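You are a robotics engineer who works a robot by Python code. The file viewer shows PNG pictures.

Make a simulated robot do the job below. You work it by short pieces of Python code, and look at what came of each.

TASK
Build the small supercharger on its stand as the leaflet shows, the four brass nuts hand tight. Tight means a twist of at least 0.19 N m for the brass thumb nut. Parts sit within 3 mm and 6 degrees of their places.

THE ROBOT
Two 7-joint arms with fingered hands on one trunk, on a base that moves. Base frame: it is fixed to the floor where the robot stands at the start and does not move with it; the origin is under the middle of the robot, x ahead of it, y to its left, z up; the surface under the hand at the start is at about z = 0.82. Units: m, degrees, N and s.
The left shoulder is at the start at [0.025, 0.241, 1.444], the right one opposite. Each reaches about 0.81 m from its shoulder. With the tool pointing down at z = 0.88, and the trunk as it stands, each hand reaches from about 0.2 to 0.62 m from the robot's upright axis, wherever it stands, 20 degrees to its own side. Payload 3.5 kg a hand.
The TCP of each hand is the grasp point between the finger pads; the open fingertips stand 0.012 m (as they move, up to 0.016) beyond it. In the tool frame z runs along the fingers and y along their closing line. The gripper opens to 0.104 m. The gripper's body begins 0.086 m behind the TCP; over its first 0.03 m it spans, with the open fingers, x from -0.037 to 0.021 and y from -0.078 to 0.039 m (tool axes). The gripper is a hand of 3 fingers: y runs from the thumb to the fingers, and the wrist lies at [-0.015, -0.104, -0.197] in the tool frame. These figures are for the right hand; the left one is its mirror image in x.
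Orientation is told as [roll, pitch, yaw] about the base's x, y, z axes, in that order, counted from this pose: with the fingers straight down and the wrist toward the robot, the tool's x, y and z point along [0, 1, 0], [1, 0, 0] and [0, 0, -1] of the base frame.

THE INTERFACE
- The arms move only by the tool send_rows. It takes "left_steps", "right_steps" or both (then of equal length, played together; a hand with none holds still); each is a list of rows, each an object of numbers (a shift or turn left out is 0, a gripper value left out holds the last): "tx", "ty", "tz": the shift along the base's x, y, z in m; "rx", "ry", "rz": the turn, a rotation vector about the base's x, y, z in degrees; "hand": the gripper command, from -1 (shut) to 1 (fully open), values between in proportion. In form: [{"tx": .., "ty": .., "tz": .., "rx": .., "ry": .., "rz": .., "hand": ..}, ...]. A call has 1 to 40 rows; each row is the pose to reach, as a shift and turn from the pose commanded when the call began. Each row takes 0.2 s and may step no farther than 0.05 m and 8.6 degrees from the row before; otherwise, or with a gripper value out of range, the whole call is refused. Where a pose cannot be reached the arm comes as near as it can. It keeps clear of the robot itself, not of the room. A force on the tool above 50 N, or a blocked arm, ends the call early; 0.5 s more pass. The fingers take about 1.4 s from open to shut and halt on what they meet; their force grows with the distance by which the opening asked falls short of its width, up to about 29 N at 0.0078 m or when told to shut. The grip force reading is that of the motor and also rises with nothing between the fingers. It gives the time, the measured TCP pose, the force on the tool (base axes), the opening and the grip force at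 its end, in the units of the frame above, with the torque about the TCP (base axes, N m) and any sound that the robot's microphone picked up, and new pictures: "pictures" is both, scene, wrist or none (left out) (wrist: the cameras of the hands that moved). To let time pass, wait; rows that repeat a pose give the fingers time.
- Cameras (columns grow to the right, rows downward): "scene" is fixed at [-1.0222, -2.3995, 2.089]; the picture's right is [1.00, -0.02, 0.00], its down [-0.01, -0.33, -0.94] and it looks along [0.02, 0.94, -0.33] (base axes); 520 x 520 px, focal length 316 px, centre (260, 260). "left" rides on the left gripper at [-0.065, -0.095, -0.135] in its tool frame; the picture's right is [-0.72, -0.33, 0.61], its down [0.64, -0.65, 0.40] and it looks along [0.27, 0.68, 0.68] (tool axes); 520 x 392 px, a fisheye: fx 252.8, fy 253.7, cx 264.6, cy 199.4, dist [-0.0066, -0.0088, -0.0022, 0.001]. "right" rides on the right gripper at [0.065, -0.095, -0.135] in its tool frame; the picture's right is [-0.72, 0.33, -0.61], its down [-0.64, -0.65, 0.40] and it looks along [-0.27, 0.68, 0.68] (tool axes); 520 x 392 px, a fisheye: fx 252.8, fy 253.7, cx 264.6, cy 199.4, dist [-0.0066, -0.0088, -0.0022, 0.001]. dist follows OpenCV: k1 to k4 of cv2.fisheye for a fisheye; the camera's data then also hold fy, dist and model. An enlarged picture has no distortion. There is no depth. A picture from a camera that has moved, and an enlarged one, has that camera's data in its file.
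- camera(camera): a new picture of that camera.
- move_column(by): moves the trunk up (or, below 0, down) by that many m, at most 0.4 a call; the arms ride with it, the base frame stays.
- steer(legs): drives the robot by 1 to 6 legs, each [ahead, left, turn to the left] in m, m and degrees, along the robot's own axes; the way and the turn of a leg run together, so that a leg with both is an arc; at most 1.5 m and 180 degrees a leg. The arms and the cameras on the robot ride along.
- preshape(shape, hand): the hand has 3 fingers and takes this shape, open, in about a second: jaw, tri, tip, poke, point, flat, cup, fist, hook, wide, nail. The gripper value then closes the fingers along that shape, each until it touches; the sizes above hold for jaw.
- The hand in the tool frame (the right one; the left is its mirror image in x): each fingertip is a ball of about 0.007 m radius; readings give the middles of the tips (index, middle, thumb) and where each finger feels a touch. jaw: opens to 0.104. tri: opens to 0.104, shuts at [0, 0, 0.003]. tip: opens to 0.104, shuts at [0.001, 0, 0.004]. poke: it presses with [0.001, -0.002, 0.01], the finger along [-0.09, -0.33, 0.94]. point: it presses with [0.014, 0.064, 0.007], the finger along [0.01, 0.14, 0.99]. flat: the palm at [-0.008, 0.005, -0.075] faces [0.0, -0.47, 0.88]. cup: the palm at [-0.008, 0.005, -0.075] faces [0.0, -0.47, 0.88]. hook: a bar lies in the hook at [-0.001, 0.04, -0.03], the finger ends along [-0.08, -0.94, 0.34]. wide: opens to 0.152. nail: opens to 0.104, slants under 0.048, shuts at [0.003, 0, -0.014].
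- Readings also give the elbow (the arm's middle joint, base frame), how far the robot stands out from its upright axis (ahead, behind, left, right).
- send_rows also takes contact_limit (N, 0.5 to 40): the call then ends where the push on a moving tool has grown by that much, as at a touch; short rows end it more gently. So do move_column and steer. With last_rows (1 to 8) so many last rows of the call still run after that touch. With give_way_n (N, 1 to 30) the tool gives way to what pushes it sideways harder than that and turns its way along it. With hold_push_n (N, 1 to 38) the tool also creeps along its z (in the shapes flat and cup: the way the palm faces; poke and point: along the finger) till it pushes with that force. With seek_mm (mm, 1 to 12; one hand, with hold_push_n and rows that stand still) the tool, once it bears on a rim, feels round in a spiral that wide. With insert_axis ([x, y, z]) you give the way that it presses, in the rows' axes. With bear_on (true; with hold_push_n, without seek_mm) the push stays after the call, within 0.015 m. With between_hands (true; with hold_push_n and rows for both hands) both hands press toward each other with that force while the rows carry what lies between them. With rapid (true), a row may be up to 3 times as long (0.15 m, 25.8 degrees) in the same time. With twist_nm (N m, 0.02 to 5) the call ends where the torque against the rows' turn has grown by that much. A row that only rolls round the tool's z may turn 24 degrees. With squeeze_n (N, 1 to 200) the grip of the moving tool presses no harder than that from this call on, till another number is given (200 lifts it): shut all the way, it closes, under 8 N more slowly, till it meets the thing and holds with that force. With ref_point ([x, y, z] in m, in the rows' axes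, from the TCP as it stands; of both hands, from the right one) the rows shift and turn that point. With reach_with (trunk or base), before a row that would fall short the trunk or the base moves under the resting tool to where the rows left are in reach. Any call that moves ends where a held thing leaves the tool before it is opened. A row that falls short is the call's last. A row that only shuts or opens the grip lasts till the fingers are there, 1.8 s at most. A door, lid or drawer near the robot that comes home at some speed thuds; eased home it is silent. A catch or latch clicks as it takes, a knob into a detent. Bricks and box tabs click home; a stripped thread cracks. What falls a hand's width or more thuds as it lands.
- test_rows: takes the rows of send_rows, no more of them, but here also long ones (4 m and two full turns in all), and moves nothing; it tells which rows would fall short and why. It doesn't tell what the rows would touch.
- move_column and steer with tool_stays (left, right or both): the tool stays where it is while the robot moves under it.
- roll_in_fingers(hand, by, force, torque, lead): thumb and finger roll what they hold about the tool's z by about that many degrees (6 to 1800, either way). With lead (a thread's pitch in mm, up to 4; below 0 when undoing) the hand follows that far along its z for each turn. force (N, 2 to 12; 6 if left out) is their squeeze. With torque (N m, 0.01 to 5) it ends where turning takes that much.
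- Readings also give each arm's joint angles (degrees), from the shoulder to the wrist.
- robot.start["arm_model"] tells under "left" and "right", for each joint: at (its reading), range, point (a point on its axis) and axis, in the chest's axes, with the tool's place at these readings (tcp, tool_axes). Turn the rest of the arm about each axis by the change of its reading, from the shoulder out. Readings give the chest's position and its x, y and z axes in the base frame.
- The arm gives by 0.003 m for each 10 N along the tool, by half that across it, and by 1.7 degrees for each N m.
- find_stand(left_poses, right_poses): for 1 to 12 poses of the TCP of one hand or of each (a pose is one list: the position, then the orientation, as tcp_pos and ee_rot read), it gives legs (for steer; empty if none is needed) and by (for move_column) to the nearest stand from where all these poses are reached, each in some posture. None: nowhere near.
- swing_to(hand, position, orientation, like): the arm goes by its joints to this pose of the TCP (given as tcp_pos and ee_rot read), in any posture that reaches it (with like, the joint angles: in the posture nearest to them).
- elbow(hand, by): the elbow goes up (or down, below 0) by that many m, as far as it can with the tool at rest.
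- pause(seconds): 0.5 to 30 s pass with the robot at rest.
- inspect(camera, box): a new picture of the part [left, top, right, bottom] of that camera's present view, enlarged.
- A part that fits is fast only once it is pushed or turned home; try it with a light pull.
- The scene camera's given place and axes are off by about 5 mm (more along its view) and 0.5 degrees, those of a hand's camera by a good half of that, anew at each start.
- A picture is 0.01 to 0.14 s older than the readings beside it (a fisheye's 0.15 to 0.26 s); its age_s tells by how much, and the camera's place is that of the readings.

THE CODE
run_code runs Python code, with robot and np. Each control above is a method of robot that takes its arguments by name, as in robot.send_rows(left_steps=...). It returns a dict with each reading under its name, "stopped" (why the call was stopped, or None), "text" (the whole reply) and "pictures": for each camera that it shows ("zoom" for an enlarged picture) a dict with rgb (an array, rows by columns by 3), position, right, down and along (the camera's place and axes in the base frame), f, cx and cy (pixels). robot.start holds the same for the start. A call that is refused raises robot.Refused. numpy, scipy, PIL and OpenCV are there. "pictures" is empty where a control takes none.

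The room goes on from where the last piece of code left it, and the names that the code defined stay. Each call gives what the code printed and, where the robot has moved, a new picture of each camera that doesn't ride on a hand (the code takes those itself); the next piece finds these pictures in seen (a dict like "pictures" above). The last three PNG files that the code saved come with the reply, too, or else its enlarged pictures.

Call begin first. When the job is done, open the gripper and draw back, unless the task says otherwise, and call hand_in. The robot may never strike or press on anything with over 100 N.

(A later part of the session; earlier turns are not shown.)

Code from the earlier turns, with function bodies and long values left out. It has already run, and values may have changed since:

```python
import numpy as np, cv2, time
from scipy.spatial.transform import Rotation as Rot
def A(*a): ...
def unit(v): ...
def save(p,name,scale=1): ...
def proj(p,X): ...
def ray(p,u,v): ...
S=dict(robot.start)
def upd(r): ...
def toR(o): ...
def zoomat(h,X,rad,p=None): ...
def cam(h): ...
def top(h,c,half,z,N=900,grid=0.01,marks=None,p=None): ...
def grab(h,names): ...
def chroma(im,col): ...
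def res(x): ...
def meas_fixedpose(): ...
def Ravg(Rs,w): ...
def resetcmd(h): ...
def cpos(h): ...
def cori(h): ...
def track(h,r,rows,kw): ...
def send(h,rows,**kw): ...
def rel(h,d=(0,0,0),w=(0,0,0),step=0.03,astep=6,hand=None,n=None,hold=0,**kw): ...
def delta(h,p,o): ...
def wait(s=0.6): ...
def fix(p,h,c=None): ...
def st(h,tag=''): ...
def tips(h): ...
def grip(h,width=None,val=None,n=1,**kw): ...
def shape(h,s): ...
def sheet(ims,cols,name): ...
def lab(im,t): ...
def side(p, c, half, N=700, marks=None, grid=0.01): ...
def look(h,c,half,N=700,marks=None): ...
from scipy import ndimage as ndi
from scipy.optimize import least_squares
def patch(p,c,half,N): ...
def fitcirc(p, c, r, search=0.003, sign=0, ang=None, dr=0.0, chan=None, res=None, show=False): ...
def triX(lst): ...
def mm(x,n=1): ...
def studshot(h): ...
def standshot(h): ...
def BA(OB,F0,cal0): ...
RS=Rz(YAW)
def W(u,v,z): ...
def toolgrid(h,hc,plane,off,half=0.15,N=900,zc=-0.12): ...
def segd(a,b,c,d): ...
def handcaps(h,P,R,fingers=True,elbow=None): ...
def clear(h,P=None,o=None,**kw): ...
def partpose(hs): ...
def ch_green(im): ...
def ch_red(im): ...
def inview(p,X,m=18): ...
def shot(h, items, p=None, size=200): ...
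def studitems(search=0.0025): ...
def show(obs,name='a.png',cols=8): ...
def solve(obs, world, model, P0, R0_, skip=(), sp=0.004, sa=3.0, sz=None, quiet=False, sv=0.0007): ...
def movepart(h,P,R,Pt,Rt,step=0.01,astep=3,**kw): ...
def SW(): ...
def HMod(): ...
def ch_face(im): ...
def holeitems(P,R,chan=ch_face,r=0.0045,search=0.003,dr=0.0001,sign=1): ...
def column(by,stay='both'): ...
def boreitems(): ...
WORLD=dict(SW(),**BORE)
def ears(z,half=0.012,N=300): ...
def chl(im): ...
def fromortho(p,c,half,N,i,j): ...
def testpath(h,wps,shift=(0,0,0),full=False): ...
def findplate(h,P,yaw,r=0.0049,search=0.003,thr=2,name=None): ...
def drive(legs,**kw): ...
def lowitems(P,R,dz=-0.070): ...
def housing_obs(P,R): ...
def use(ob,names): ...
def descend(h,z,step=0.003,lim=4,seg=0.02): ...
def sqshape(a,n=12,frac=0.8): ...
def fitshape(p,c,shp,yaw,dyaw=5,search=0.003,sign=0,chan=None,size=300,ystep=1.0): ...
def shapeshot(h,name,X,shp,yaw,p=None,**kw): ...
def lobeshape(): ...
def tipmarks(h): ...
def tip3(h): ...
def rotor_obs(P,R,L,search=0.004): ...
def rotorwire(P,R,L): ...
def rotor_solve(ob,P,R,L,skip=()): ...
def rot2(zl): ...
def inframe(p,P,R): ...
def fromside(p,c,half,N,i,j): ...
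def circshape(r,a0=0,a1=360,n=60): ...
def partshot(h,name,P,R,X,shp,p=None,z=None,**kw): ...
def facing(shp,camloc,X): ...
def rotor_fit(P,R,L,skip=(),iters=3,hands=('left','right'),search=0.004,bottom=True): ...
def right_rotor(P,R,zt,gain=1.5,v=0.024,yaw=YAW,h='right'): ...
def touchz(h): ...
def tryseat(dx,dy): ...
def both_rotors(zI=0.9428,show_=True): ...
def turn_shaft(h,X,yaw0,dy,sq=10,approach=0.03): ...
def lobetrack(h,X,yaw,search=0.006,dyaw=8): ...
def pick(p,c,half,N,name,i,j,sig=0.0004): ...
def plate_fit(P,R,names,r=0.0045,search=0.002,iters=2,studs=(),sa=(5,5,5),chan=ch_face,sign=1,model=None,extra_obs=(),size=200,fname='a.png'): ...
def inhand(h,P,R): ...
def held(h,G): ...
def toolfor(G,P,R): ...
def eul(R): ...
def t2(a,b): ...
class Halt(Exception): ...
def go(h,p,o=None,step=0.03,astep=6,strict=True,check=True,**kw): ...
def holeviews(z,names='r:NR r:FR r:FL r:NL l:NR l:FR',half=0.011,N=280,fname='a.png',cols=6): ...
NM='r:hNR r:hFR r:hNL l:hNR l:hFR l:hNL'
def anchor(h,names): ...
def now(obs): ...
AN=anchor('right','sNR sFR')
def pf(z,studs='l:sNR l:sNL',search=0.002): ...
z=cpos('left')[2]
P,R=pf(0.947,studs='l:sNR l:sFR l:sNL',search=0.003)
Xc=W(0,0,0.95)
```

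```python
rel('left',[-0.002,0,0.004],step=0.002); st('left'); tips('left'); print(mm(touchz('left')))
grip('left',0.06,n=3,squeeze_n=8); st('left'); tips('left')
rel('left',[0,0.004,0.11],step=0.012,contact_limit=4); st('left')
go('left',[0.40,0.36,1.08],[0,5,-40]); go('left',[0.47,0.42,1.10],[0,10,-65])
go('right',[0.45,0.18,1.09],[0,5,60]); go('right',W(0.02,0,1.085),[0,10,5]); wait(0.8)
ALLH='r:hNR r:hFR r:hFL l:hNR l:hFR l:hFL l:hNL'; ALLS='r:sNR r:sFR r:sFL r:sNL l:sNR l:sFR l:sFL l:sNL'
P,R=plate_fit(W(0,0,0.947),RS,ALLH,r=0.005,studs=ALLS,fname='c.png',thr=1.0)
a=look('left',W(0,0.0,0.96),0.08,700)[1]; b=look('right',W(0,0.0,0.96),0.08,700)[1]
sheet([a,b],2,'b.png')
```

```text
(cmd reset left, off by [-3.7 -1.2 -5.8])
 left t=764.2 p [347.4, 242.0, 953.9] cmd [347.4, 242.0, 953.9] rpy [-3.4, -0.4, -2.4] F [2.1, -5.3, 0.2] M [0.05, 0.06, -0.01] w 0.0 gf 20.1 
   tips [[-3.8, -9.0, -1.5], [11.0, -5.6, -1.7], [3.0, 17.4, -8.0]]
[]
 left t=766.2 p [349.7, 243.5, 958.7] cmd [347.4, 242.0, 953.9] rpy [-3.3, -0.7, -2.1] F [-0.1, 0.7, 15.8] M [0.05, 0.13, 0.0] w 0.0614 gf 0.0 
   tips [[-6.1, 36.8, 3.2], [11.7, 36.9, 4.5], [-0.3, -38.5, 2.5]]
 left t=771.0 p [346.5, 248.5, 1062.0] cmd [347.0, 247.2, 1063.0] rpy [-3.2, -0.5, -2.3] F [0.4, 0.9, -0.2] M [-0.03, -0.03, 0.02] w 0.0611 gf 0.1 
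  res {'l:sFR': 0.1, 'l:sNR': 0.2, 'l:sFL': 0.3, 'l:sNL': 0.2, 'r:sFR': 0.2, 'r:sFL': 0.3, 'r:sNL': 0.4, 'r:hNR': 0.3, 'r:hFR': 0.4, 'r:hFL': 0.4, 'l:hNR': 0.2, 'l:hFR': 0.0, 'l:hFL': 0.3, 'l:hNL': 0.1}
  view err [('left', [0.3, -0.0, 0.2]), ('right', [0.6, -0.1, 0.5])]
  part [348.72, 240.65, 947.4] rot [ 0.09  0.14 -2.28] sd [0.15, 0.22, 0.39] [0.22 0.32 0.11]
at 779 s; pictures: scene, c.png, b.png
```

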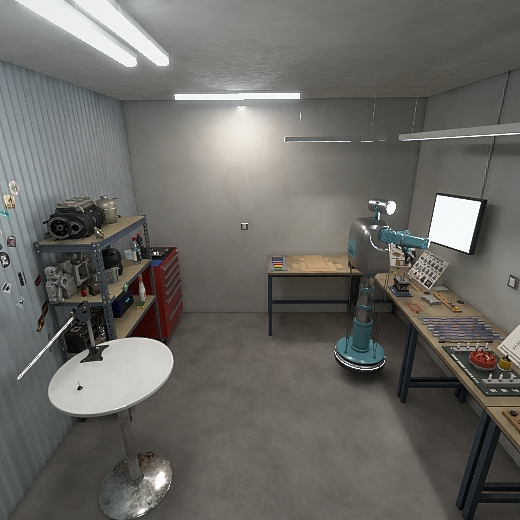

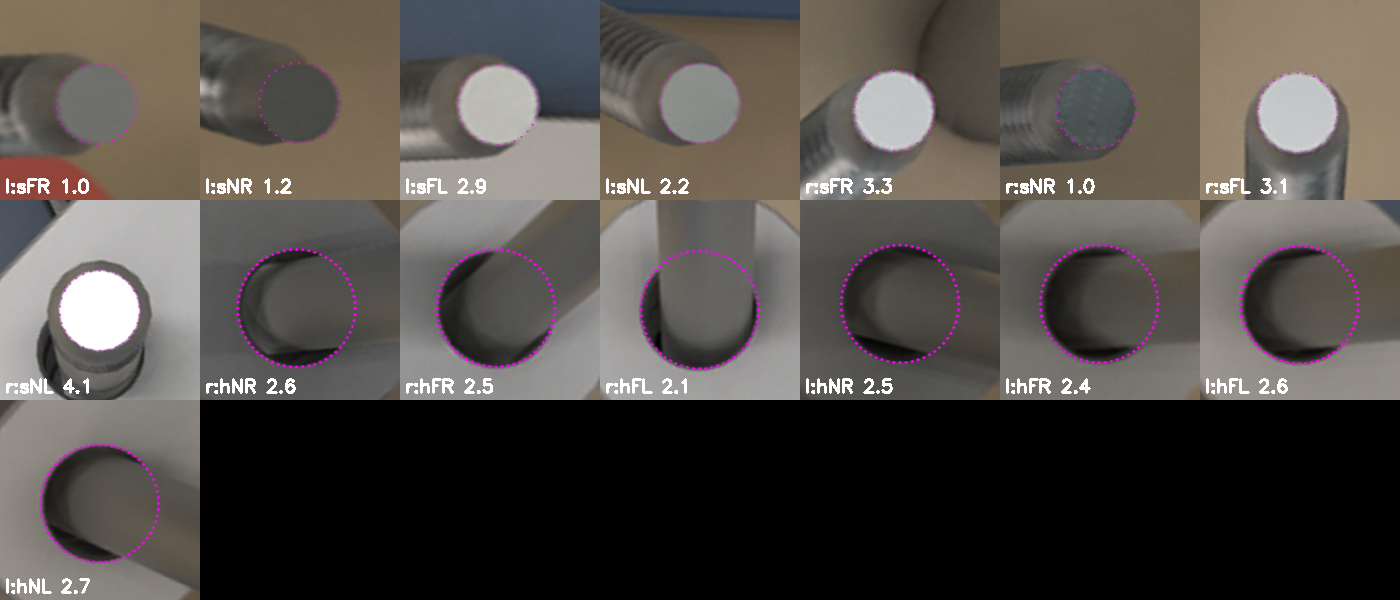

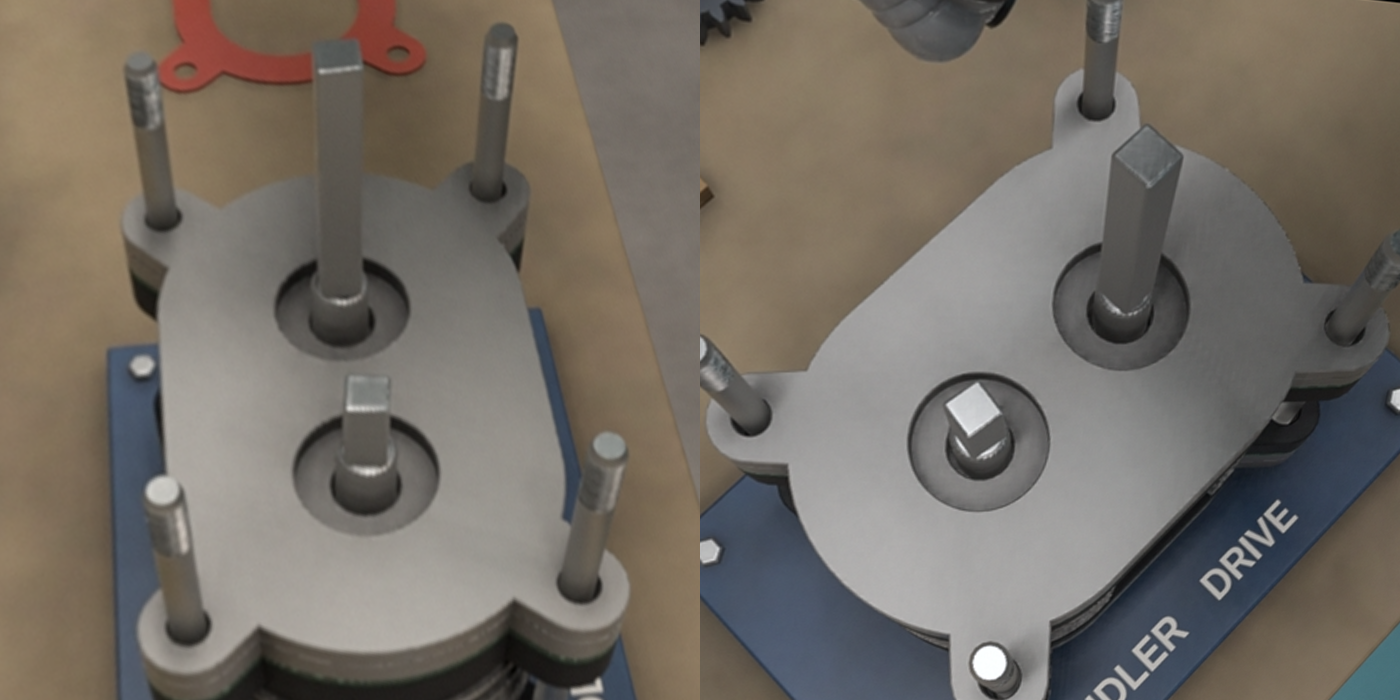

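```python
src='''
SQD=W(0,-0.024,1.028); SQI=W(0,0.024,0.9762)
def squares(yD=-2.3,yI=-2.3,dyaw=20,which='DI',hands=('left','right'),fname='a.png',a=0.0045,search=0.002):
    ps={h:cam(h) for h in hands}; so=[o for h in hands for o in shot(h,studitems(),ps[h],size=250) if o['sc']>1.0]; out={}; vis=[]
    for nm,X,y in (('D',SQD,yD),('I',SQI,yI)):
        if nm not in which: continue
        ob=[shapeshot(h,nm,X,sqshape(a),y,ps[h],dyaw=dyaw,search=search,ystep=2,size=300) for h in hands]
        P,_=solve(so+ob,WORLD,{nm:A(0,0,0)},X,np.eye(3),quiet=True,sz=0.002); vis+=ob
        out[nm]=(P,np.average([o['yaw'] for o in ob],weights=[o['sc']**2 for o in ob])); print(nm,mm(P),'off',mm(P-X),[(round(float(o['yaw']),1),round(float(o['sc']),1)) for o in ob])
    show(vis,fname); return out
'''
open('lib13.py','w').write(src); exec(src)
SQ=squares()
```

```text
D [347.9, 215.2, 1027.5] off [-0.1, -0.7, -0.5] [(0.1, 1.4), (-2.7, 1.8)]
I [349.3, 263.7, 976.5] off [-0.6, -0.2, 0.3] [(-10.3, 2.2), (-9.9, 2.9)]
at 779 s; pictures: a.png
```

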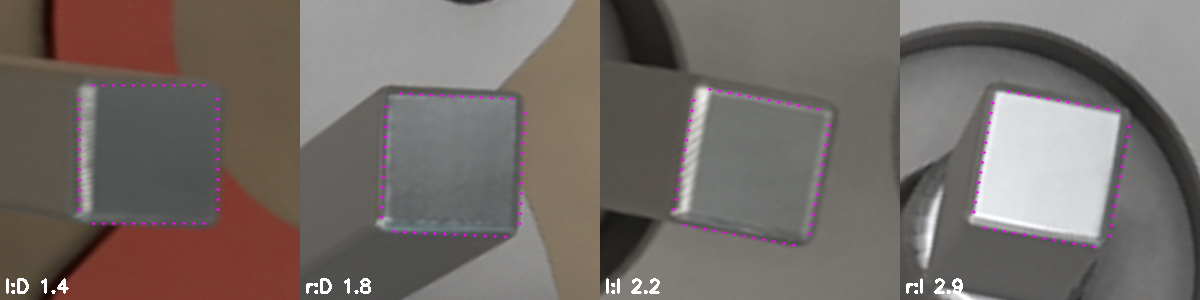

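```python
go('left',[0.50,0.46,1.10],[0,5,-40])
go('right',[0.46,0.08,1.08],[0,5,5]); go('right',[0.55,-0.04,1.0],[0,5,0])
for by in (0,-0.1,-0.15,-0.2):
    print(by,testpath('right',[(A(0.65,-0.04,0.9),[0,0,0]),(A(0.65,-0.04,0.84),[0,0,0]),(A(0.645,-0.15,0.84),[0,0,0])],shift=(0,0,by)))
print(S['trunk travel left (down, up)'],S['stands out'])
wait(0.5); p1,im=top('right',[0.645,-0.06],0.15,0.84,900,grid=0.02); save(im,'a.png'); save(cam('right'),'b.png',2)
```

```text
0 right hand would fall short: row 1, 2, 3 (row 1: the arm is stretched; short by 0.044 m and 2.0 degrees; the last pose is in reach with the trunk moved by -0.2 m; with reach_with the robot looks for a place from which the rows are in reach)
-0.1 right hand would fall short: row 2, 3 (row 2: the arm is stretched; short by 0.036 m and 0.0 degrees; the last pose is in reach with the trunk moved by -0.15 m; with reach_with the robot looks for a place from which the rows are in reach)
-0.15 every row is in reach
-0.2 every row is in reach
[-0.537, 0.217] [0.598, 0.24, 0.509, 0.449]
at 785 s; pictures: scene, a.png, b.png
```

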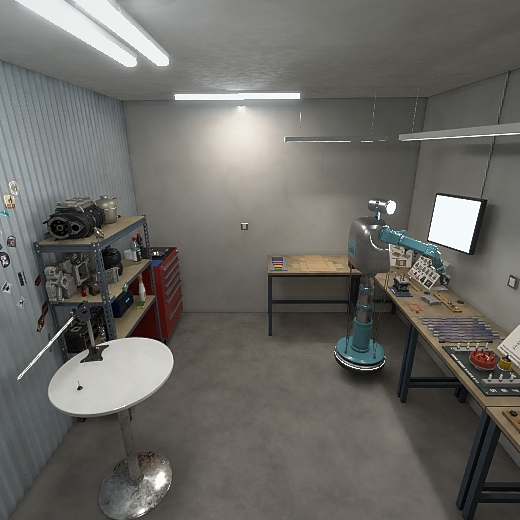

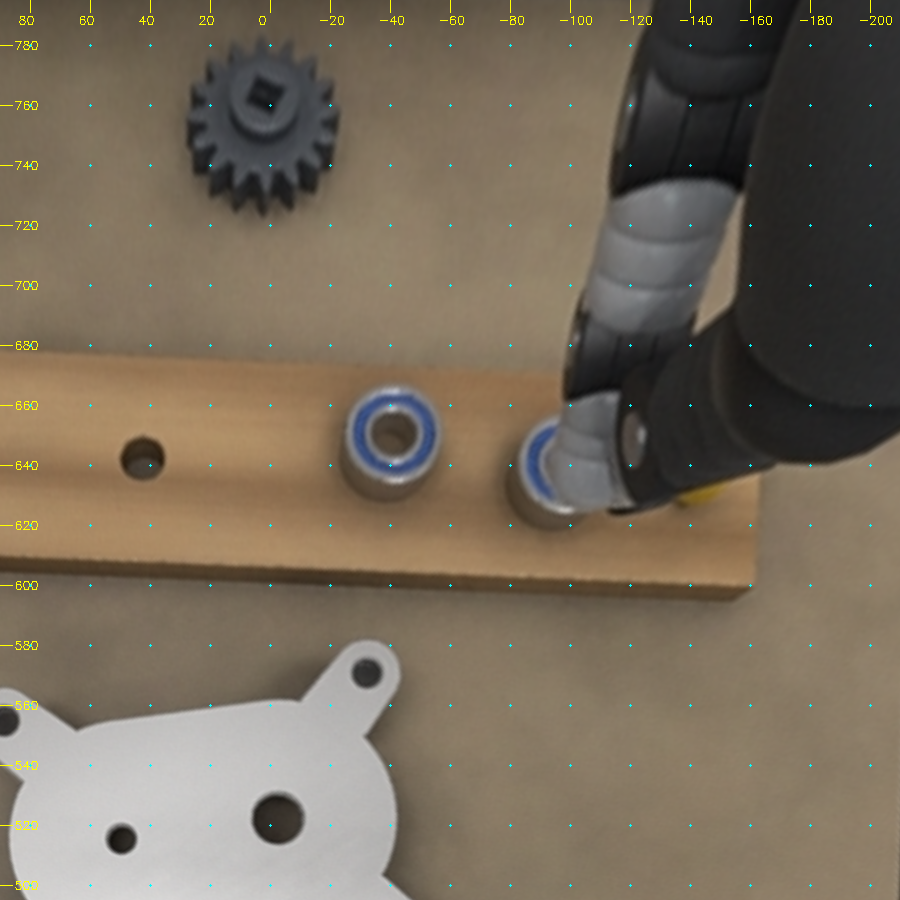

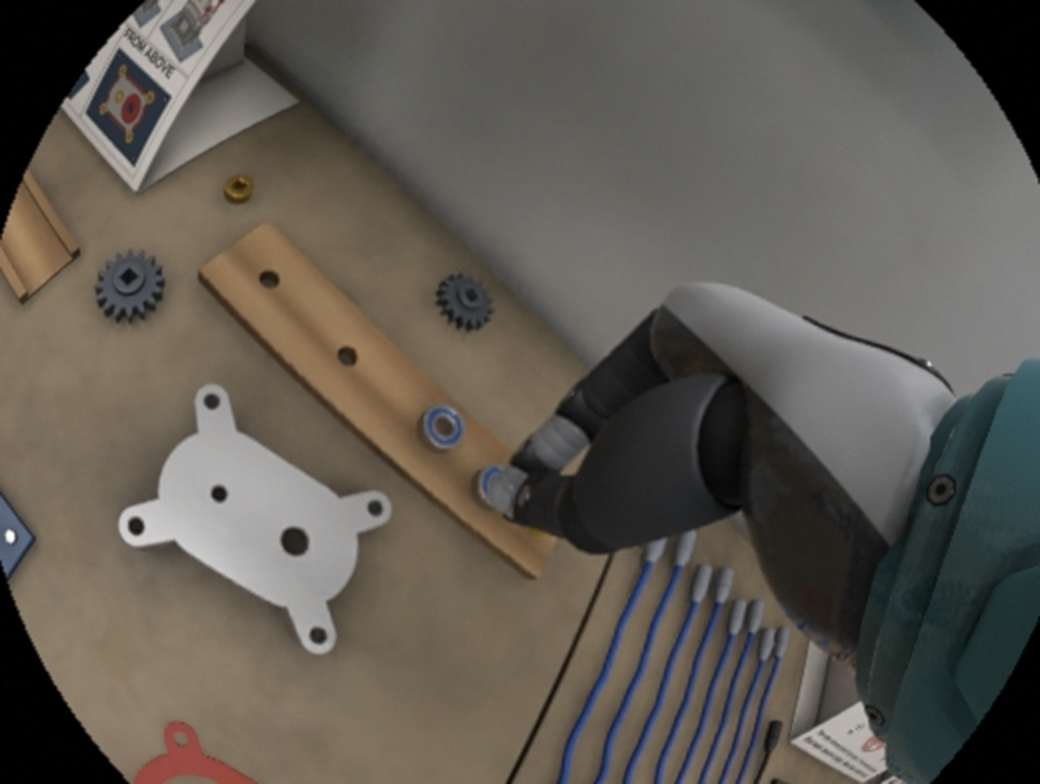

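```python
column(-0.19); st('left'); st('right')
shape('right','tri'); grip('right',0.05,n=2,squeeze_n=8); tips('right'); st('right')
go('right',[0.65,-0.085,0.93],[0,5,0]); wait(0.6)
p1,im1=top('right',[0.645,-0.07],0.06,0.844,700)
go('right',[0.62,-0.10,0.90],[0,0,35]); wait(0.6)
p2,im2=top('right',[0.645,-0.07],0.06,0.844,700)
sheet([im1,im2],2,'a.png')
```

```text
chest [0.0341, 0.1643, 1.2532]
 left t=788.2 p [499.8, 461.3, 1100.8] cmd [499.8, 461.3, 1100.8] rpy [0.1, 4.7, -40.1] F [0.1, -1.0, 0.0] M [-0.01, 0.01, -0.01] w 0.0611 gf 0.0 
 right t=788.2 p [550.8, -40.2, 1000.1] cmd [550.8, -40.2, 1000.1] rpy [-0.2, 4.9, 0.0] F [-0.4, -0.4, -0.1] M [0.03, 0.03, 0.03] w 0.0001 gf 4.8 
   tips [[9.0, 32.0, 4.2], [-9.0, 31.3, 4.2], [0.2, -32.4, 2.9]]
 right t=791.0 p [552.4, -41.0, 998.4] cmd [550.8, -40.2, 1000.1] rpy [-0.2, 4.9, 0.1] F [0.5, -0.3, 0.6] M [-0.01, 0.0, -0.02] w 0.05 gf 0.1
at 795 s; pictures: scene, a.png
```

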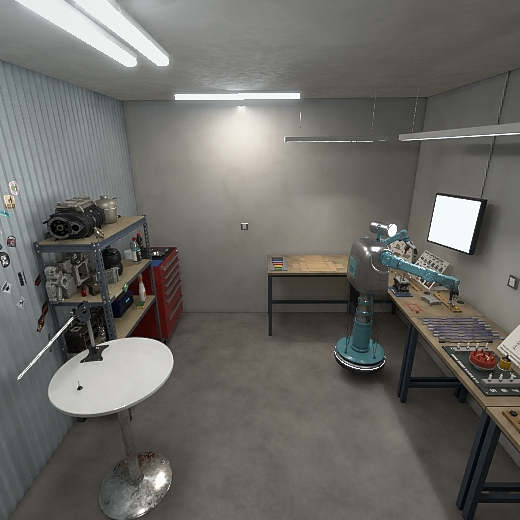

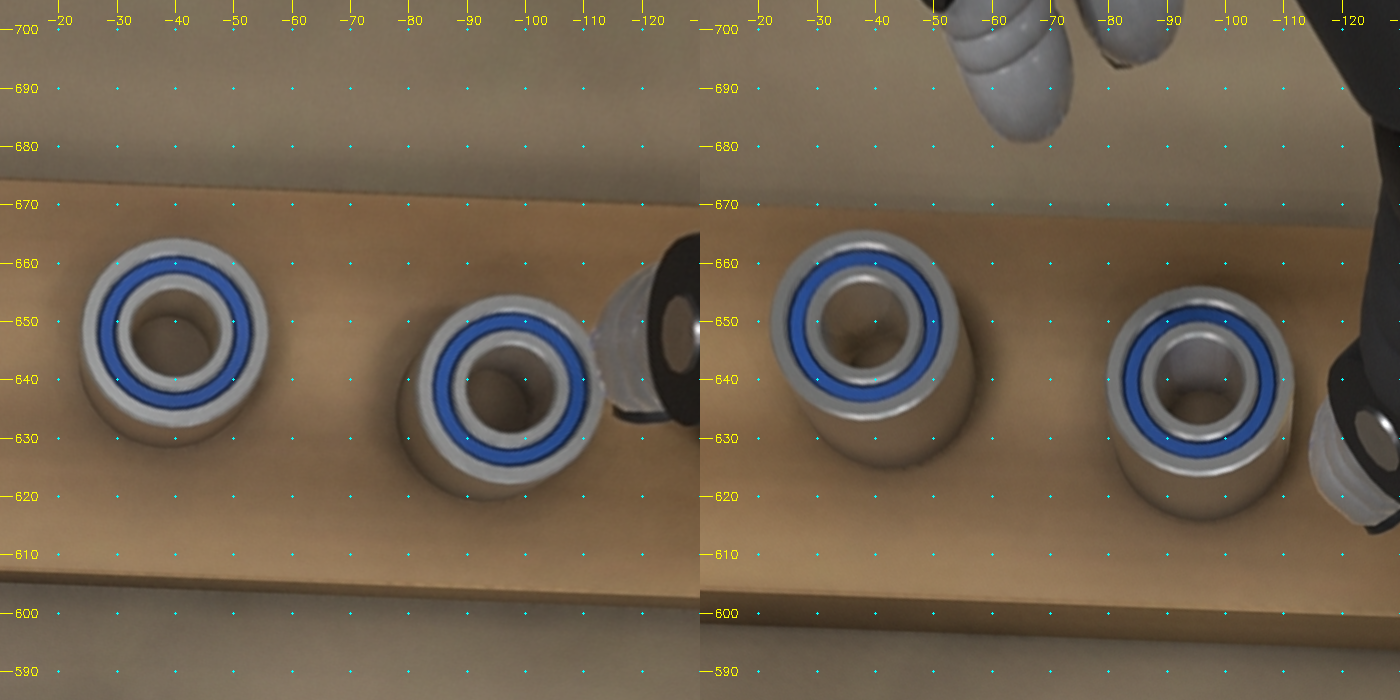

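```python
src='''
def ch_blue(im):
    f=im.astype(np.float32)+6; return np.clip((f[...,2]-f[...,0])/f.sum(-1),0.02,0.2)*500
def ringshape(ro,ri):
    a=circshape(ro); b=circshape(ri); return np.vstack([a[0],b[0]]),np.vstack([-a[1],b[1]])
BRING=ringshape(0.0130,0.0103)
'''
open('lib14.py','w').write(src); exec(src)
vis=[]; BE={}
for nm,X in (('A',A(.649,-.039,.845)),('B',A(.639,-.0965,.845))):
    L=[]
    for p in (p1,p2):
        Y,a,sc,v=fitshape(p,X,BRING,0,dyaw=0,search=0.004,sign=1,chan=ch_blue); L.append((p,Y)); vis.append(lab(v,'%.1f'%sc))
    Xt,e=triX(L); BE[nm]=Xt; print(nm,mm(Xt),mm(e))
    mk=[[Xt[0]+0.016*np.cos(t),Xt[1]+0.016*np.sin(t),Xt[2]-d,0.0002] for t in np.radians(np.arange(100,261,10)) for d in (0,0.010,0.012,0.014)]
    vis.append(side(p2,Xt,0.025,600,mk))
sheet([vis[2],vis[5],np.vstack([np.hstack(vis[0:2]),np.hstack(vis[3:5])])],3,'a.png')
```

```text
A [646.6, -39.4, 847.7] [0.2, 0.2]
B [636.8, -95.8, 848.1] [0.2, 0.2]
at 795 s; pictures: a.png
```

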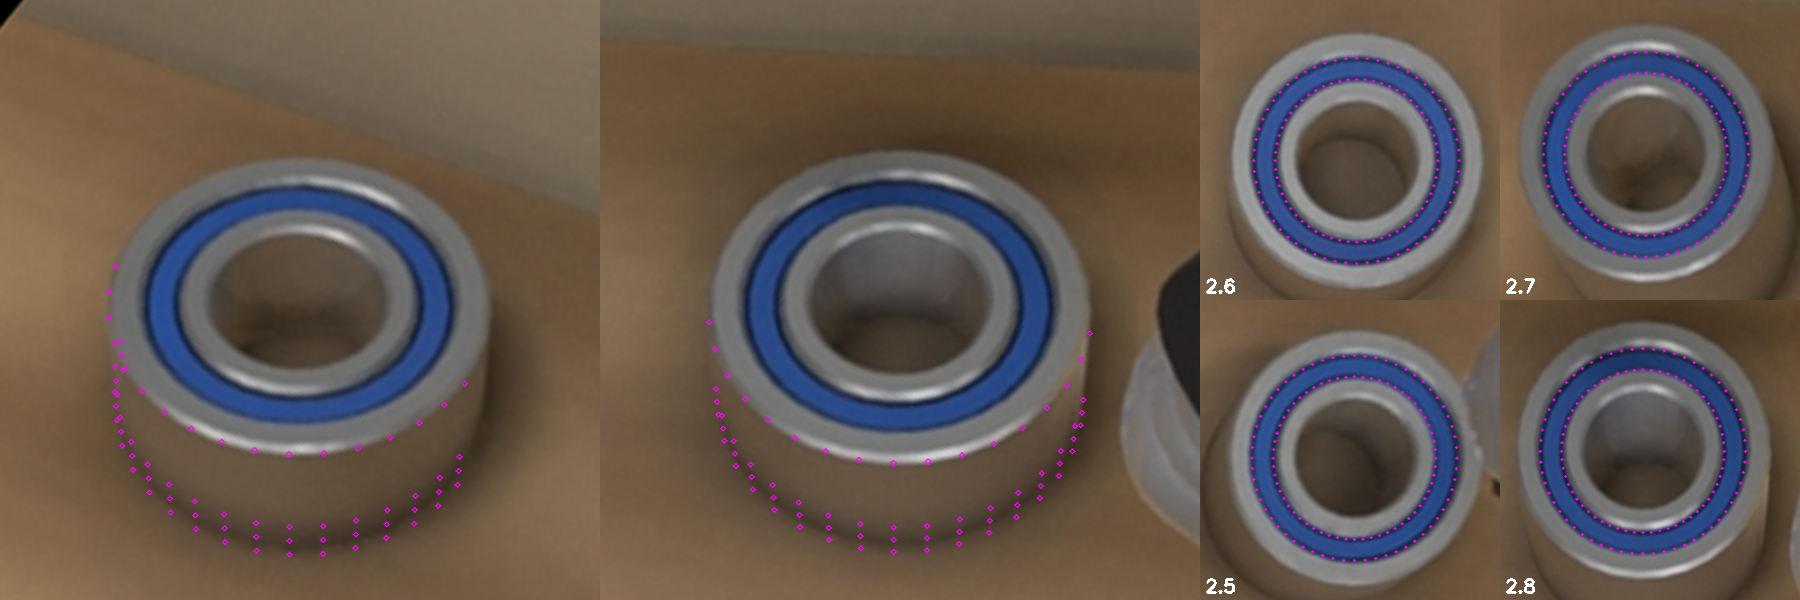

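```python
def ringfix(h,X,shp=None,chan=ch_blue,search=0.004,sign=1):
    o=shapeshot(h,'ring',X,shp or BRING,0,dyaw=0,search=search,sign=sign,chan=chan); return o
def pick_bearing(X,yaw=0):
    grip('right',0.046,n=2,squeeze_n=8)
    go('right',[X[0],X[1],0.885],[0,0,yaw],step=0.015); go('right',[X[0],X[1],0.864],step=0.008); wait(0.5)
    o=ringfix('right',A(X[0],X[1],0.847)); print('seen',mm(o['Y']),o['sc']); Y=o['Y']
    go('right',[Y[0],Y[1],0.856],step=0.004,contact_limit=3)
    rel('right',[0,0,-0.012],step=0.0015,contact_limit=2.5); st('right'); print(mm(touchz('right')))
    if S['stopped']: rel('right',[0,0,0.0015],n=1)
    wait(0.4); st('right')
    grip('right',val=-1,n=3,squeeze_n=8); st('right'); tips('right'); print(mm(touchz('right')))
    return Y
Y=pick_bearing(BE['A'])
save(look('right',Y,0.04,700,tip3('right'))[1],'a.png')
```

```text
seen [646.4, -39.7, 847.0] 2.761205006384355
 right t=802.4 p [647.9, -39.6, 846.3] cmd [647.9, -39.6, 846.3] rpy [0.1, -0.1, 0.0] F [0.5, 0.1, -0.3] M [-0.02, 0.05, -0.03] w 0.0468 gf 0.0 STOP:stopped in row 8 (right hand): the force on the tool changed by as much as was asked; the commanded pose now lies on the row's line, as far along as the tool got
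[]
Traceback (most recent call last):
  File "code140", line 13, in <module>
    Y=pick_bearing(BE['A'])
  File "code140", line 10, in pick_bearing
    wait(0.4); st('right')
    ~~~~^^^^^
Refused: 0.4 is not a number from 0.5 to 30
at 803 s; pictures: scene, 2467_zoom.png
```

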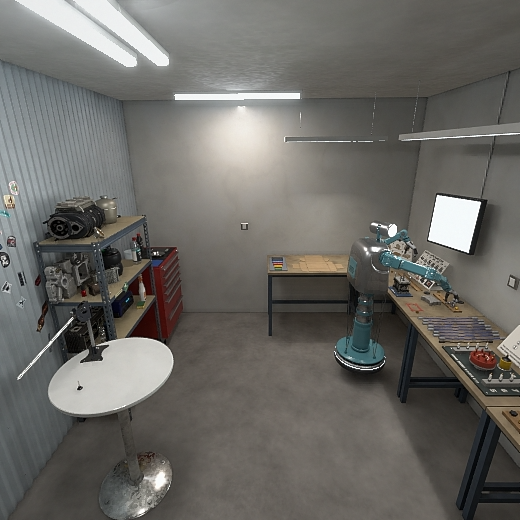

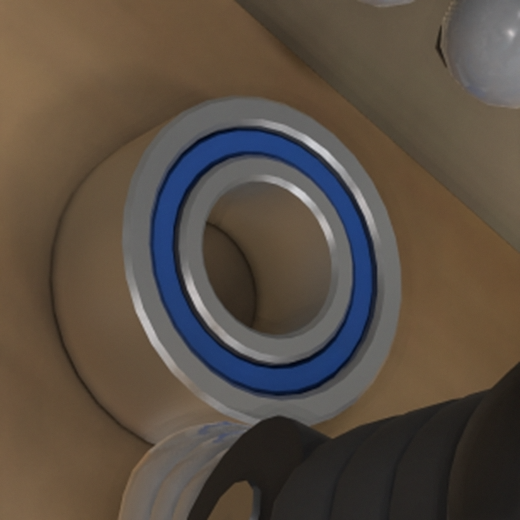

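```python
def wait(s=0.6): return upd(robot.pause(seconds=max(0.5,s)))
Y=A(.6464,-.0397,.847)
go('right',[Y[0],Y[1],0.8465],n=1); wait(0.5); st('right')
grip('right',val=-1,n=3,squeeze_n=8); st('right'); tips('right'); print(mm(touchz('right')))
a=look('right',Y,0.035,600,tip3('right'))[1]
rel('right',[0,0,0.012],step=0.004); wait(1); st('right'); tips('right'); print(mm(touchz('right')),S['right_mean force'])
b=look('right',Y+A(0,0,0.012),0.035,600,tip3('right'))[1]
sheet([a,b],2,'a.png')
```

```text
right t=803.9 p [646.4, -38.9, 846.1] cmd [646.4, -39.7, 846.5] rpy [0.1, -0.1, -0.1] F [0.8, 0.2, -0.6] M [0.01, 0.01, 0.02] w 0.0468 gf 0.1 
 right t=805.8 p [646.5, -38.8, 846.3] cmd [646.4, -39.7, 846.5] rpy [0.1, -0.1, -0.1] F [-0.2, -0.5, 0.4] M [0.01, -0.02, 0.0] w 0.0249 gf 6.6 
   tips [[9.2, 17.9, 3.8], [-9.1, 18.1, 3.9], [-0.6, -21.4, 2.8]]
[[8.1, 14.4, 5.0], [-6.7, 12.9, 3.0], [0.6, -17.0, 2.8]]
 right t=807.8 p [646.1, -41.2, 856.8] cmd [646.4, -40.6, 857.8] rpy [0.1, -0.1, -0.1] F [0.2, -0.2, 0.3] M [0.01, 0.02, 0.0] w 0.0254 gf 6.5 
   tips [[9.2, 17.9, 3.8], [-9.6, 17.6, 4.6], [-0.6, -21.4, 2.8]]
[[8.7, 13.1, 4.0], [-7.5, 13.4, 4.2], [0.4, -17.0, 2.6]] [0.03, -0.17, -0.34]
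at 808 s; pictures: scene, a.png
```

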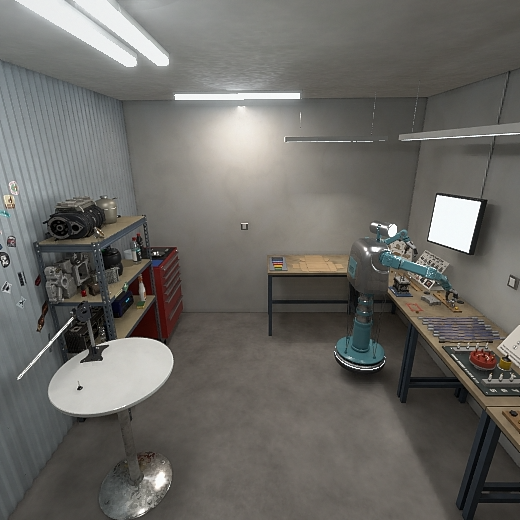

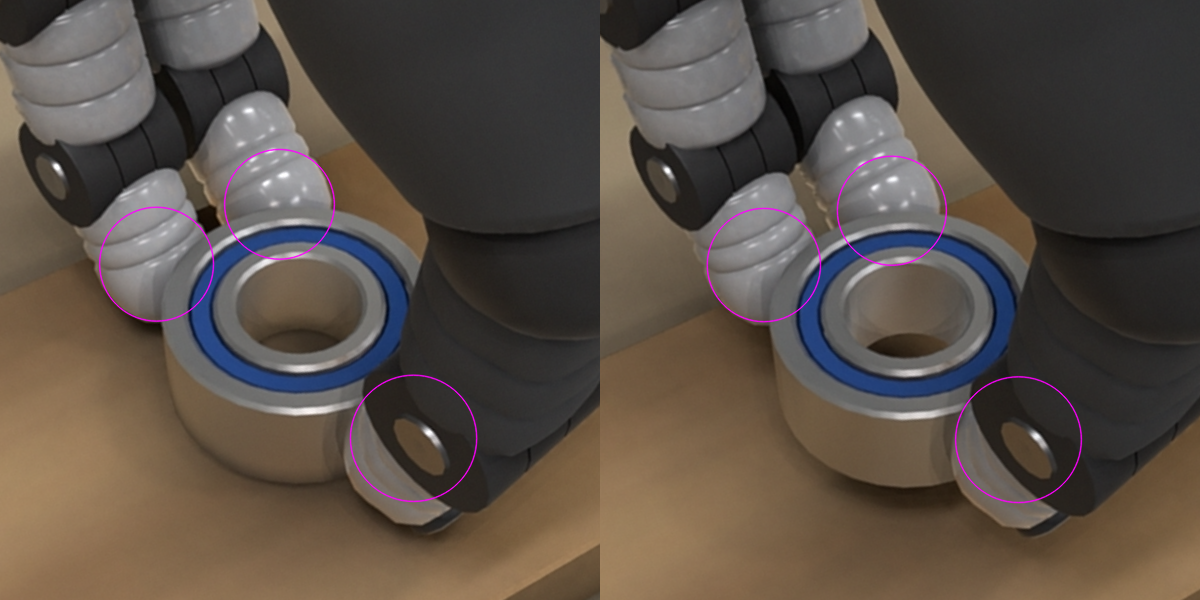

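```python
src='''
def ch_gray(im): return im.astype(np.float32).mean(-1)
def curve(shp,z=0,sign=0,chan=ch_gray,facing_=False,minv=1.0,c=(0,0)):
    P0,N0=shp; X=np.c_[P0+np.array(c),np.full(len(P0),z)]; Nn=np.c_[N0,np.zeros(len(P0))]; T=np.c_[-N0[:,1],N0[:,0],np.zeros(len(P0))]
    return dict(X=X,N=Nn,T=T,sign=sign,chan=chan,facing=facing_,minv=minv)
def view(h,X,rad,p=None): 
    z=zoomat(h,X,rad,p); return dict(h=h,p=z,t=S['time'],ch={})
def edges(vw,P,R,curves,search,dv=None):
    p=vw['p']; out=[]; Hh,Ww=p['rgb'].shape[:2]
    if dv is not None:
        Rv=Rot.from_rotvec(dv[3:]).as_matrix(); T=p['T'][0]; P=T+Rv.T@(P-T-dv[:3]); R=Rv.T@R
    k=p['f']/np.linalg.norm(P-p['position']); sig=max(0.8,0.00012*k)
    for c in curves:
        key=c['chan'].__name__
        if key not in vw['ch']: vw['ch'][key]=ndi.gaussian_filter(c['chan'](p['rgb']),sig)
        g=vw['ch'][key]; Xw=P+c['X']@R.T; Nw=c['N']@R.T; uv=proj(p,Xw); t=proj(p,Xw+1e-4*c['T']@R.T)-uv; nn=proj(p,Xw+1e-4*Nw)-uv
        t/=np.linalg.norm(t,axis=1,keepdims=True); n=np.c_[-t[:,1],t[:,0]]; n*=np.sign((n*nn).sum(1))[:,None]
        s=np.arange(-search*k,search*k+1e-6,0.25); prof=0
        for o in(-1.5*sig,0,1.5*sig):
            Q=uv[:,None]+n[:,None]*s[None,:,None]+t[:,None]*o; prof=prof+ndi.map_coordinates(g,[Q[...,1],Q[...,0]],order=1,mode='nearest')/3
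        gr=np.gradient(prof,axis=1)/0.25*k*1e-4; gr=gr*c['sign'] if c['sign'] else np.abs(gr)
        j=(gr*np.exp(-0.5*(s/(search*k*0.9))**2)).argmax(1); v=gr[np.arange(len(j)),j]
        ok=(v>c['minv'])&(j>0)&(j<len(s)-1)&(uv[:,0]>3)&(uv[:,0]<Ww-4)&(uv[:,1]>3)&(uv[:,1]<Hh-4)
        f=((p['position']-Xw)*Nw).sum(1)
        if c['facing']: ok&=(f*c['facing']>0)
        for i in np.where(ok)[0]:
            q=uv[i]+n[i]*s[j[i]]; out.append((c['X'][i],unit(np.cross(ray(p,*q),ray(p,*(q+t[i])))),q,v[i]))
    return out
def edgefit(views,P0,R0_,curves,wobs=(),sp=0.003,sz=None,sa=(3,3,3),searches=(0.0012,0.0007,0.0004),fname='a.png',quiet=False,sv=0.0007,size=500):
    wobs=[o for o in wobs if o['name'] in WORLD]; vk=list(dict.fromkeys([(v['h'],v['t']) for v in views]+[(o['h'],o['t']) for o in wobs])); ds=[ray(o['p'],*o['uv']) for o in wobs]
    x=np.zeros(6+6*len(vk)); sa=np.ones(3)*sa; spv=A(sp,sp,sz or sp)
    def pose(x): return P0+x[:3],Rot.from_rotvec(x[3:6]).as_matrix()@R0_
    def V(x,o):
        i=vk.index((o['h'],o['t'])); return x[6+6*i:12+6*i]
    def f(x,E):
        P,R=pose(x); out=[]
        for vw,e in zip(views,E):
            if not e: continue
            v=V(x,vw); Rv=Rot.from_rotvec(v[3:]).as_matrix(); T=vw['p']['T'][0]; c=T+v[:3]+Rv@(vw['p']['position']-T)
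            out+=list((((P+e[0]@R.T)-c)*(e[1]@Rv.T)).sum(1)/0.00012)
        for o,d in zip(wobs,ds):
            v=V(x,o); Rv=Rot.from_rotvec(v[3:]).as_matrix(); T=o['p']['T'][0]; w=WORLD[o['name']]-(T+v[:3]+Rv@(o['p']['position']-T)); dd=Rv@d
            out+=list((w-dd*(w@dd))/(0.0001+0.0004*np.linalg.norm(w)))
        v=x[6:].reshape(-1,6)
        return np.concatenate([out,x[:3]/spv,x[3:6]/np.radians(sa),v[:,:3].ravel()/sv,v[:,3:].ravel()/np.radians(0.1)])
    if wobs: x=least_squares(f,x,x_scale=0.001,loss='soft_l1',f_scale=2.5,args=([[]]*len(views),)).x
    for se in searches:
        EE=[edges(vw,*pose(x),curves,se,V(x,vw)) for vw in views]; E=[(np.array([a[0] for a in e]),np.array([a[1] for a in e])) if e else [] for e in EE]
        s=least_squares(f,x,x_scale=0.001,loss='soft_l1',f_scale=1.0 if se<0.0008 else 2,args=(E,)); x=s.x
    P,R=pose(x); ne=sum(len(e) for e in EE); ims=[]
    for vw,e in zip(views,EE):
        im=vw['p']['rgb'].copy(); dv=V(x,vw); Rv=Rot.from_rotvec(dv[3:]).as_matrix(); T=vw['p']['T'][0]
        for c in curves:
            for q in proj(vw['p'],T+((P+c['X']@R.T)-T-dv[:3])@Rv): cv2.circle(im,(int(q[0]*16),int(q[1]*16)),16,(255,0,255),-1,cv2.LINE_AA,4)
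        k=size/max(im.shape[:2]); ims.append(cv2.resize(im,None,fx=k,fy=k,interpolation=cv2.INTER_AREA))
    if fname: sheet(ims,min(3,len(ims)),fname)
    if not quiet: print('  edgefit',mm(P,2),eul(R),'n',[len(e) for e in EE],'med %.2f'%np.median(np.abs(s.fun[:ne])*0.12),'verr',[(k[0][0],mm(x[6+6*i:9+6*i])) for i,k in enumerate(vk)],'studs',np.round(np.linalg.norm(s.fun[ne:ne+3*len(wobs)].reshape(-1,3),axis=1),1).tolist())
    return P,R
def studobs(hands=('left','right'),thr=1.3,skip=''): return [o for h in hands for o in shot(h,studitems()) if o['sc']>thr and h[0]+':'+o['name'] not in skip.split()]
BCUR=[curve(circshape(0.0130),0,-1,ch_blue,minv=3),curve(circshape(0.0103),0,1,ch_blue,minv=3)]
'''
open('lib15.py','w').write(src); exec(src)
o=ringfix('right',Y+A(0,0,0.011))
P,R=edgefit([view('right',o['Y'],0.022)],o['Y'],np.eye(3),BCUR,sa=(3,3,0.01),sz=0.0005)
G=inhand('right',P,R); print(mm(G[0]))
print(testpath('right',[(A(.64,-.04,1.0),[0,0,0]),(A(.45,0.1,1.06),[0,0,10]),(W(0,-.024,1.06),[0,0,10]),(W(0,-.024,0.955),[0,0,10])]))
```

```text
edgefit [646.61, -40.72, 857.59] [-1.88, 0.52, -0.01] n [120] med 0.06 verr [('r', [-0.1, 0.0, 1.4])] studs []
[-0.2, 0.3, 0.2]
every row is in reach
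at 808 s; pictures: scene, a.png
```

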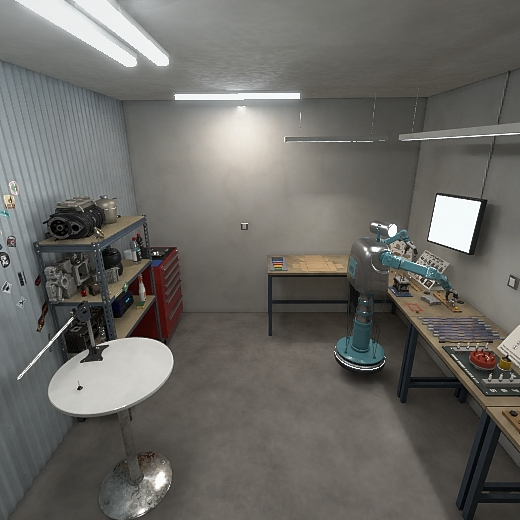

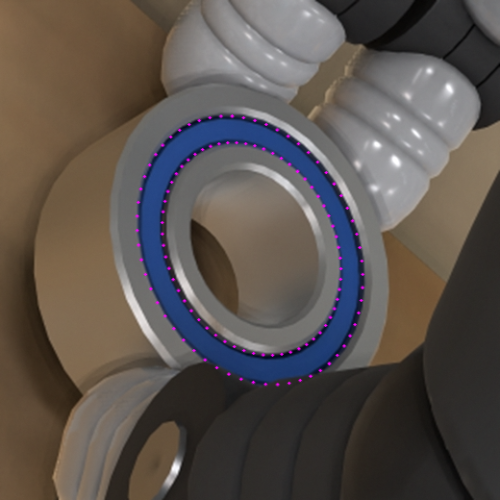

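```python
s=open('lib15.py').read()
s=s.replace("x=np.zeros(6+6*len(vk)); sa","x=np.zeros(7+6*len(vk)); sa").replace("out+=list((((P+e[0]@R.T)-c)","out+=list((((P+(e[0]*A(1+x[-1],1+x[-1],1))@R.T)-c)").replace("v=x[6:].reshape(-1,6)","v=x[6:-1].reshape(-1,6)").replace("v[:,3:].ravel()/np.radians(0.1)])","v[:,3:].ravel()/np.radians(0.1),x[-1:]/ss])").replace("sv=0.0007,size=500)","sv=0.0007,size=500,ss=0.02)").replace("'n',[len(e)","'sc %.3f'%x[-1],'n',[len(e)")
open('lib15.py','w').write(s); exec(s)
G=(G[0],cori('right').T)
go('right',[.64,-.04,0.95],step=0.015); go('right',[.50,0.05,1.07],[0,0,10]); go('right',W(0,-.024,1.07),[0,0,10],step=0.02)
go('left',[0.47,0.42,1.10],[0,10,-65])
go('right',W(0,-.024,1.050),[0,0,10],step=0.006,contact_limit=3); wait(0.6); st('right')
def bear(P,R=np.eye(3),hands=('left','right'),skip=''):
    so=studobs(hands,skip=skip); P,R=edgefit([view(h,P,0.026) for h in hands],P,R,BCUR,so,sa=(3,3,0.01),searches=(0.0015,0.001,0.0006)); return P,R
P,R=bear(held('right',G)[0]); print('off',mm(P-SQD))
sheet([look('left',SQD+A(0,0,0.01),0.045,600)[1],look('right',SQD+A(0,0,0.01),0.045,600)[1]],2,'b.png')
```

```text
right t=818.0 p [347.3, 216.8, 1049.2] cmd [347.7, 216.1, 1050.1] rpy [0.1, 0.0, 10.1] F [0.7, -0.5, -0.2] M [-0.02, -0.02, 0.0] w 0.0242 gf 7.7 
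  edgefit [345.65, 217.5, 1052.01] [-0.55, 0.66, -0.0] sc -0.018 n [120, 112] med 0.06 verr [('l', [-0.5, 0.1, -0.4]), ('r', [-0.7, 0.1, 0.5])] studs [0.3, 0.5, 1.1, 0.7, 0.9]
off [-2.3, 1.6, 24.0]
at 818 s; pictures: scene, a.png, b.png
```

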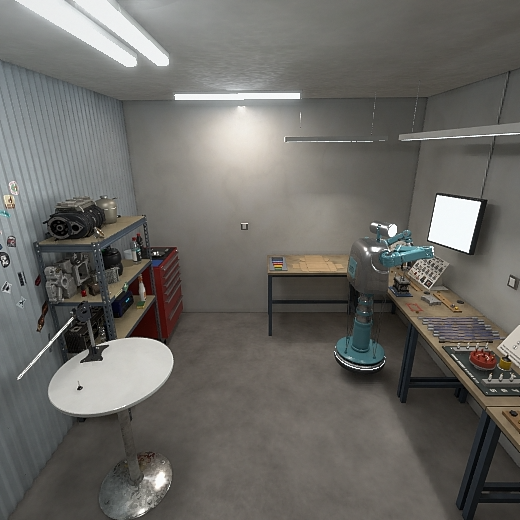

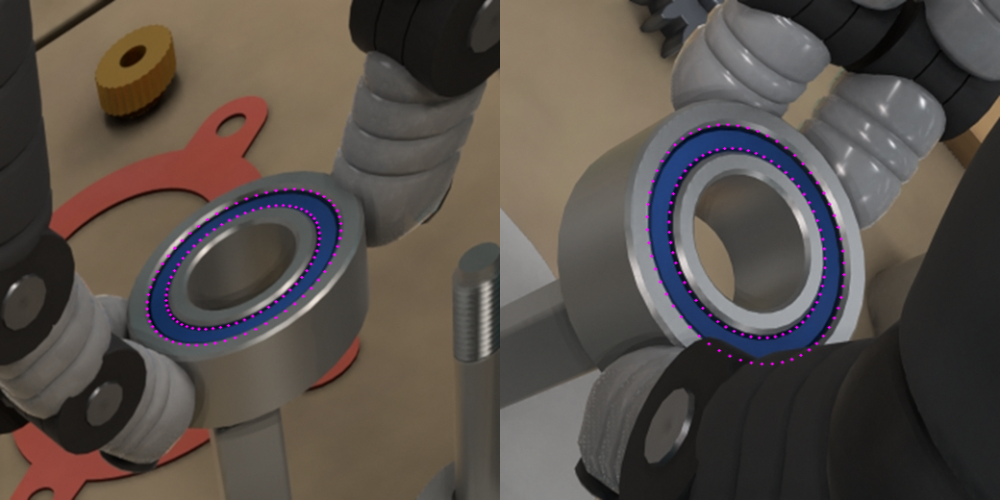

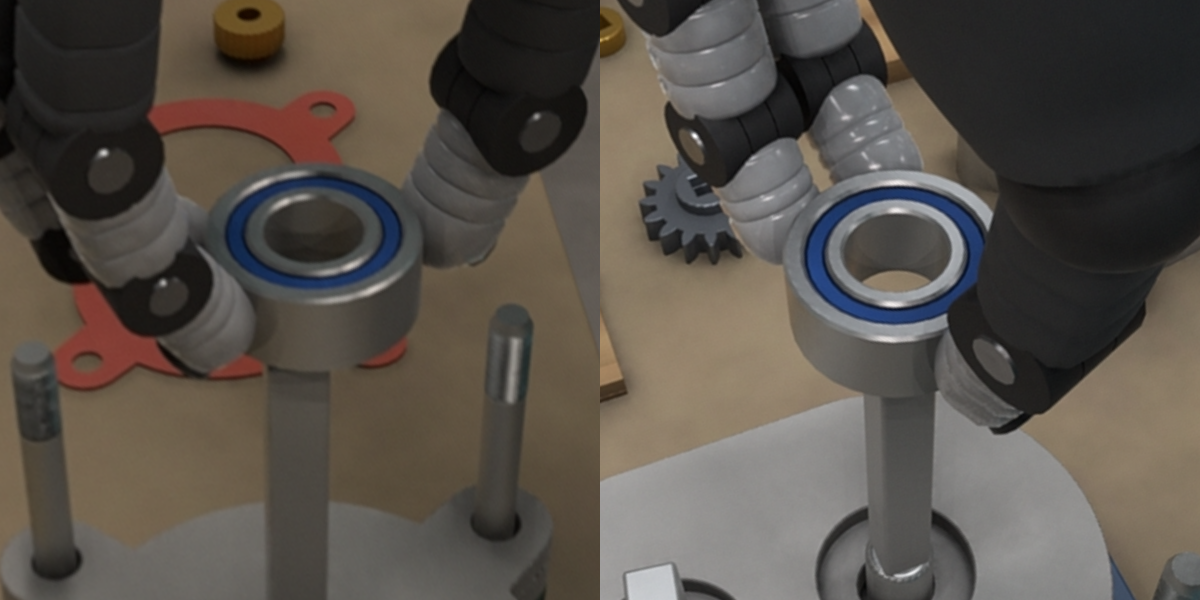

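```python
BCUR=[curve(circshape(0.01277),0,-1,ch_blue,minv=3),curve(circshape(0.01012),0,1,ch_blue,minv=3)]
TD=A(.3480,.2156,0)
rel('right',[TD[0]-P[0],TD[1]-P[1],-0.007],step=0.003,contact_limit=2.5); wait(0.6); st('right')
P,R=bear(A(TD[0],TD[1],P[2]-0.007)); print('off',mm(P-TD))
e=(TD-P)[:2]
if np.linalg.norm(e)<0.0012:
    rel('right',[e[0],e[1],0],n=1); rel('right',[0,0,-0.02],step=0.002,contact_limit=2); st('right'); wait(0.5)
sheet([look('left',cpos('right'),0.045,600)[1],look('right',cpos('right'),0.045,600)[1]],2,'b.png')
```

```text
right t=819.7 p [349.4, 214.4, 1043.5] cmd [350.1, 214.2, 1043.1] rpy [0.1, 0.0, 10.1] F [0.0, 0.1, -0.2] M [-0.03, 0.0, -0.01] w 0.0242 gf 7.6 
  edgefit [348.54, 215.75, 1044.06] [-0.59, 0.66, -0.0] sc -0.002 n [120, 116] med 0.06 verr [('l', [-0.5, 0.2, -0.3]), ('r', [-0.5, 0.2, -0.2])] studs [0.2, 0.5, 0.2, 0.1, 0.2]
off [0.5, 0.2, 1044.1]
 right t=822.3 p [349.5, 214.3, 1023.4] cmd [349.5, 214.1, 1023.1] rpy [0.1, 0.0, 10.2] F [0.6, -0.4, 0.0] M [0.01, 0.01, 0.01] w 0.0201 gf 8.0
at 823 s; pictures: scene, a.png, b.png
```

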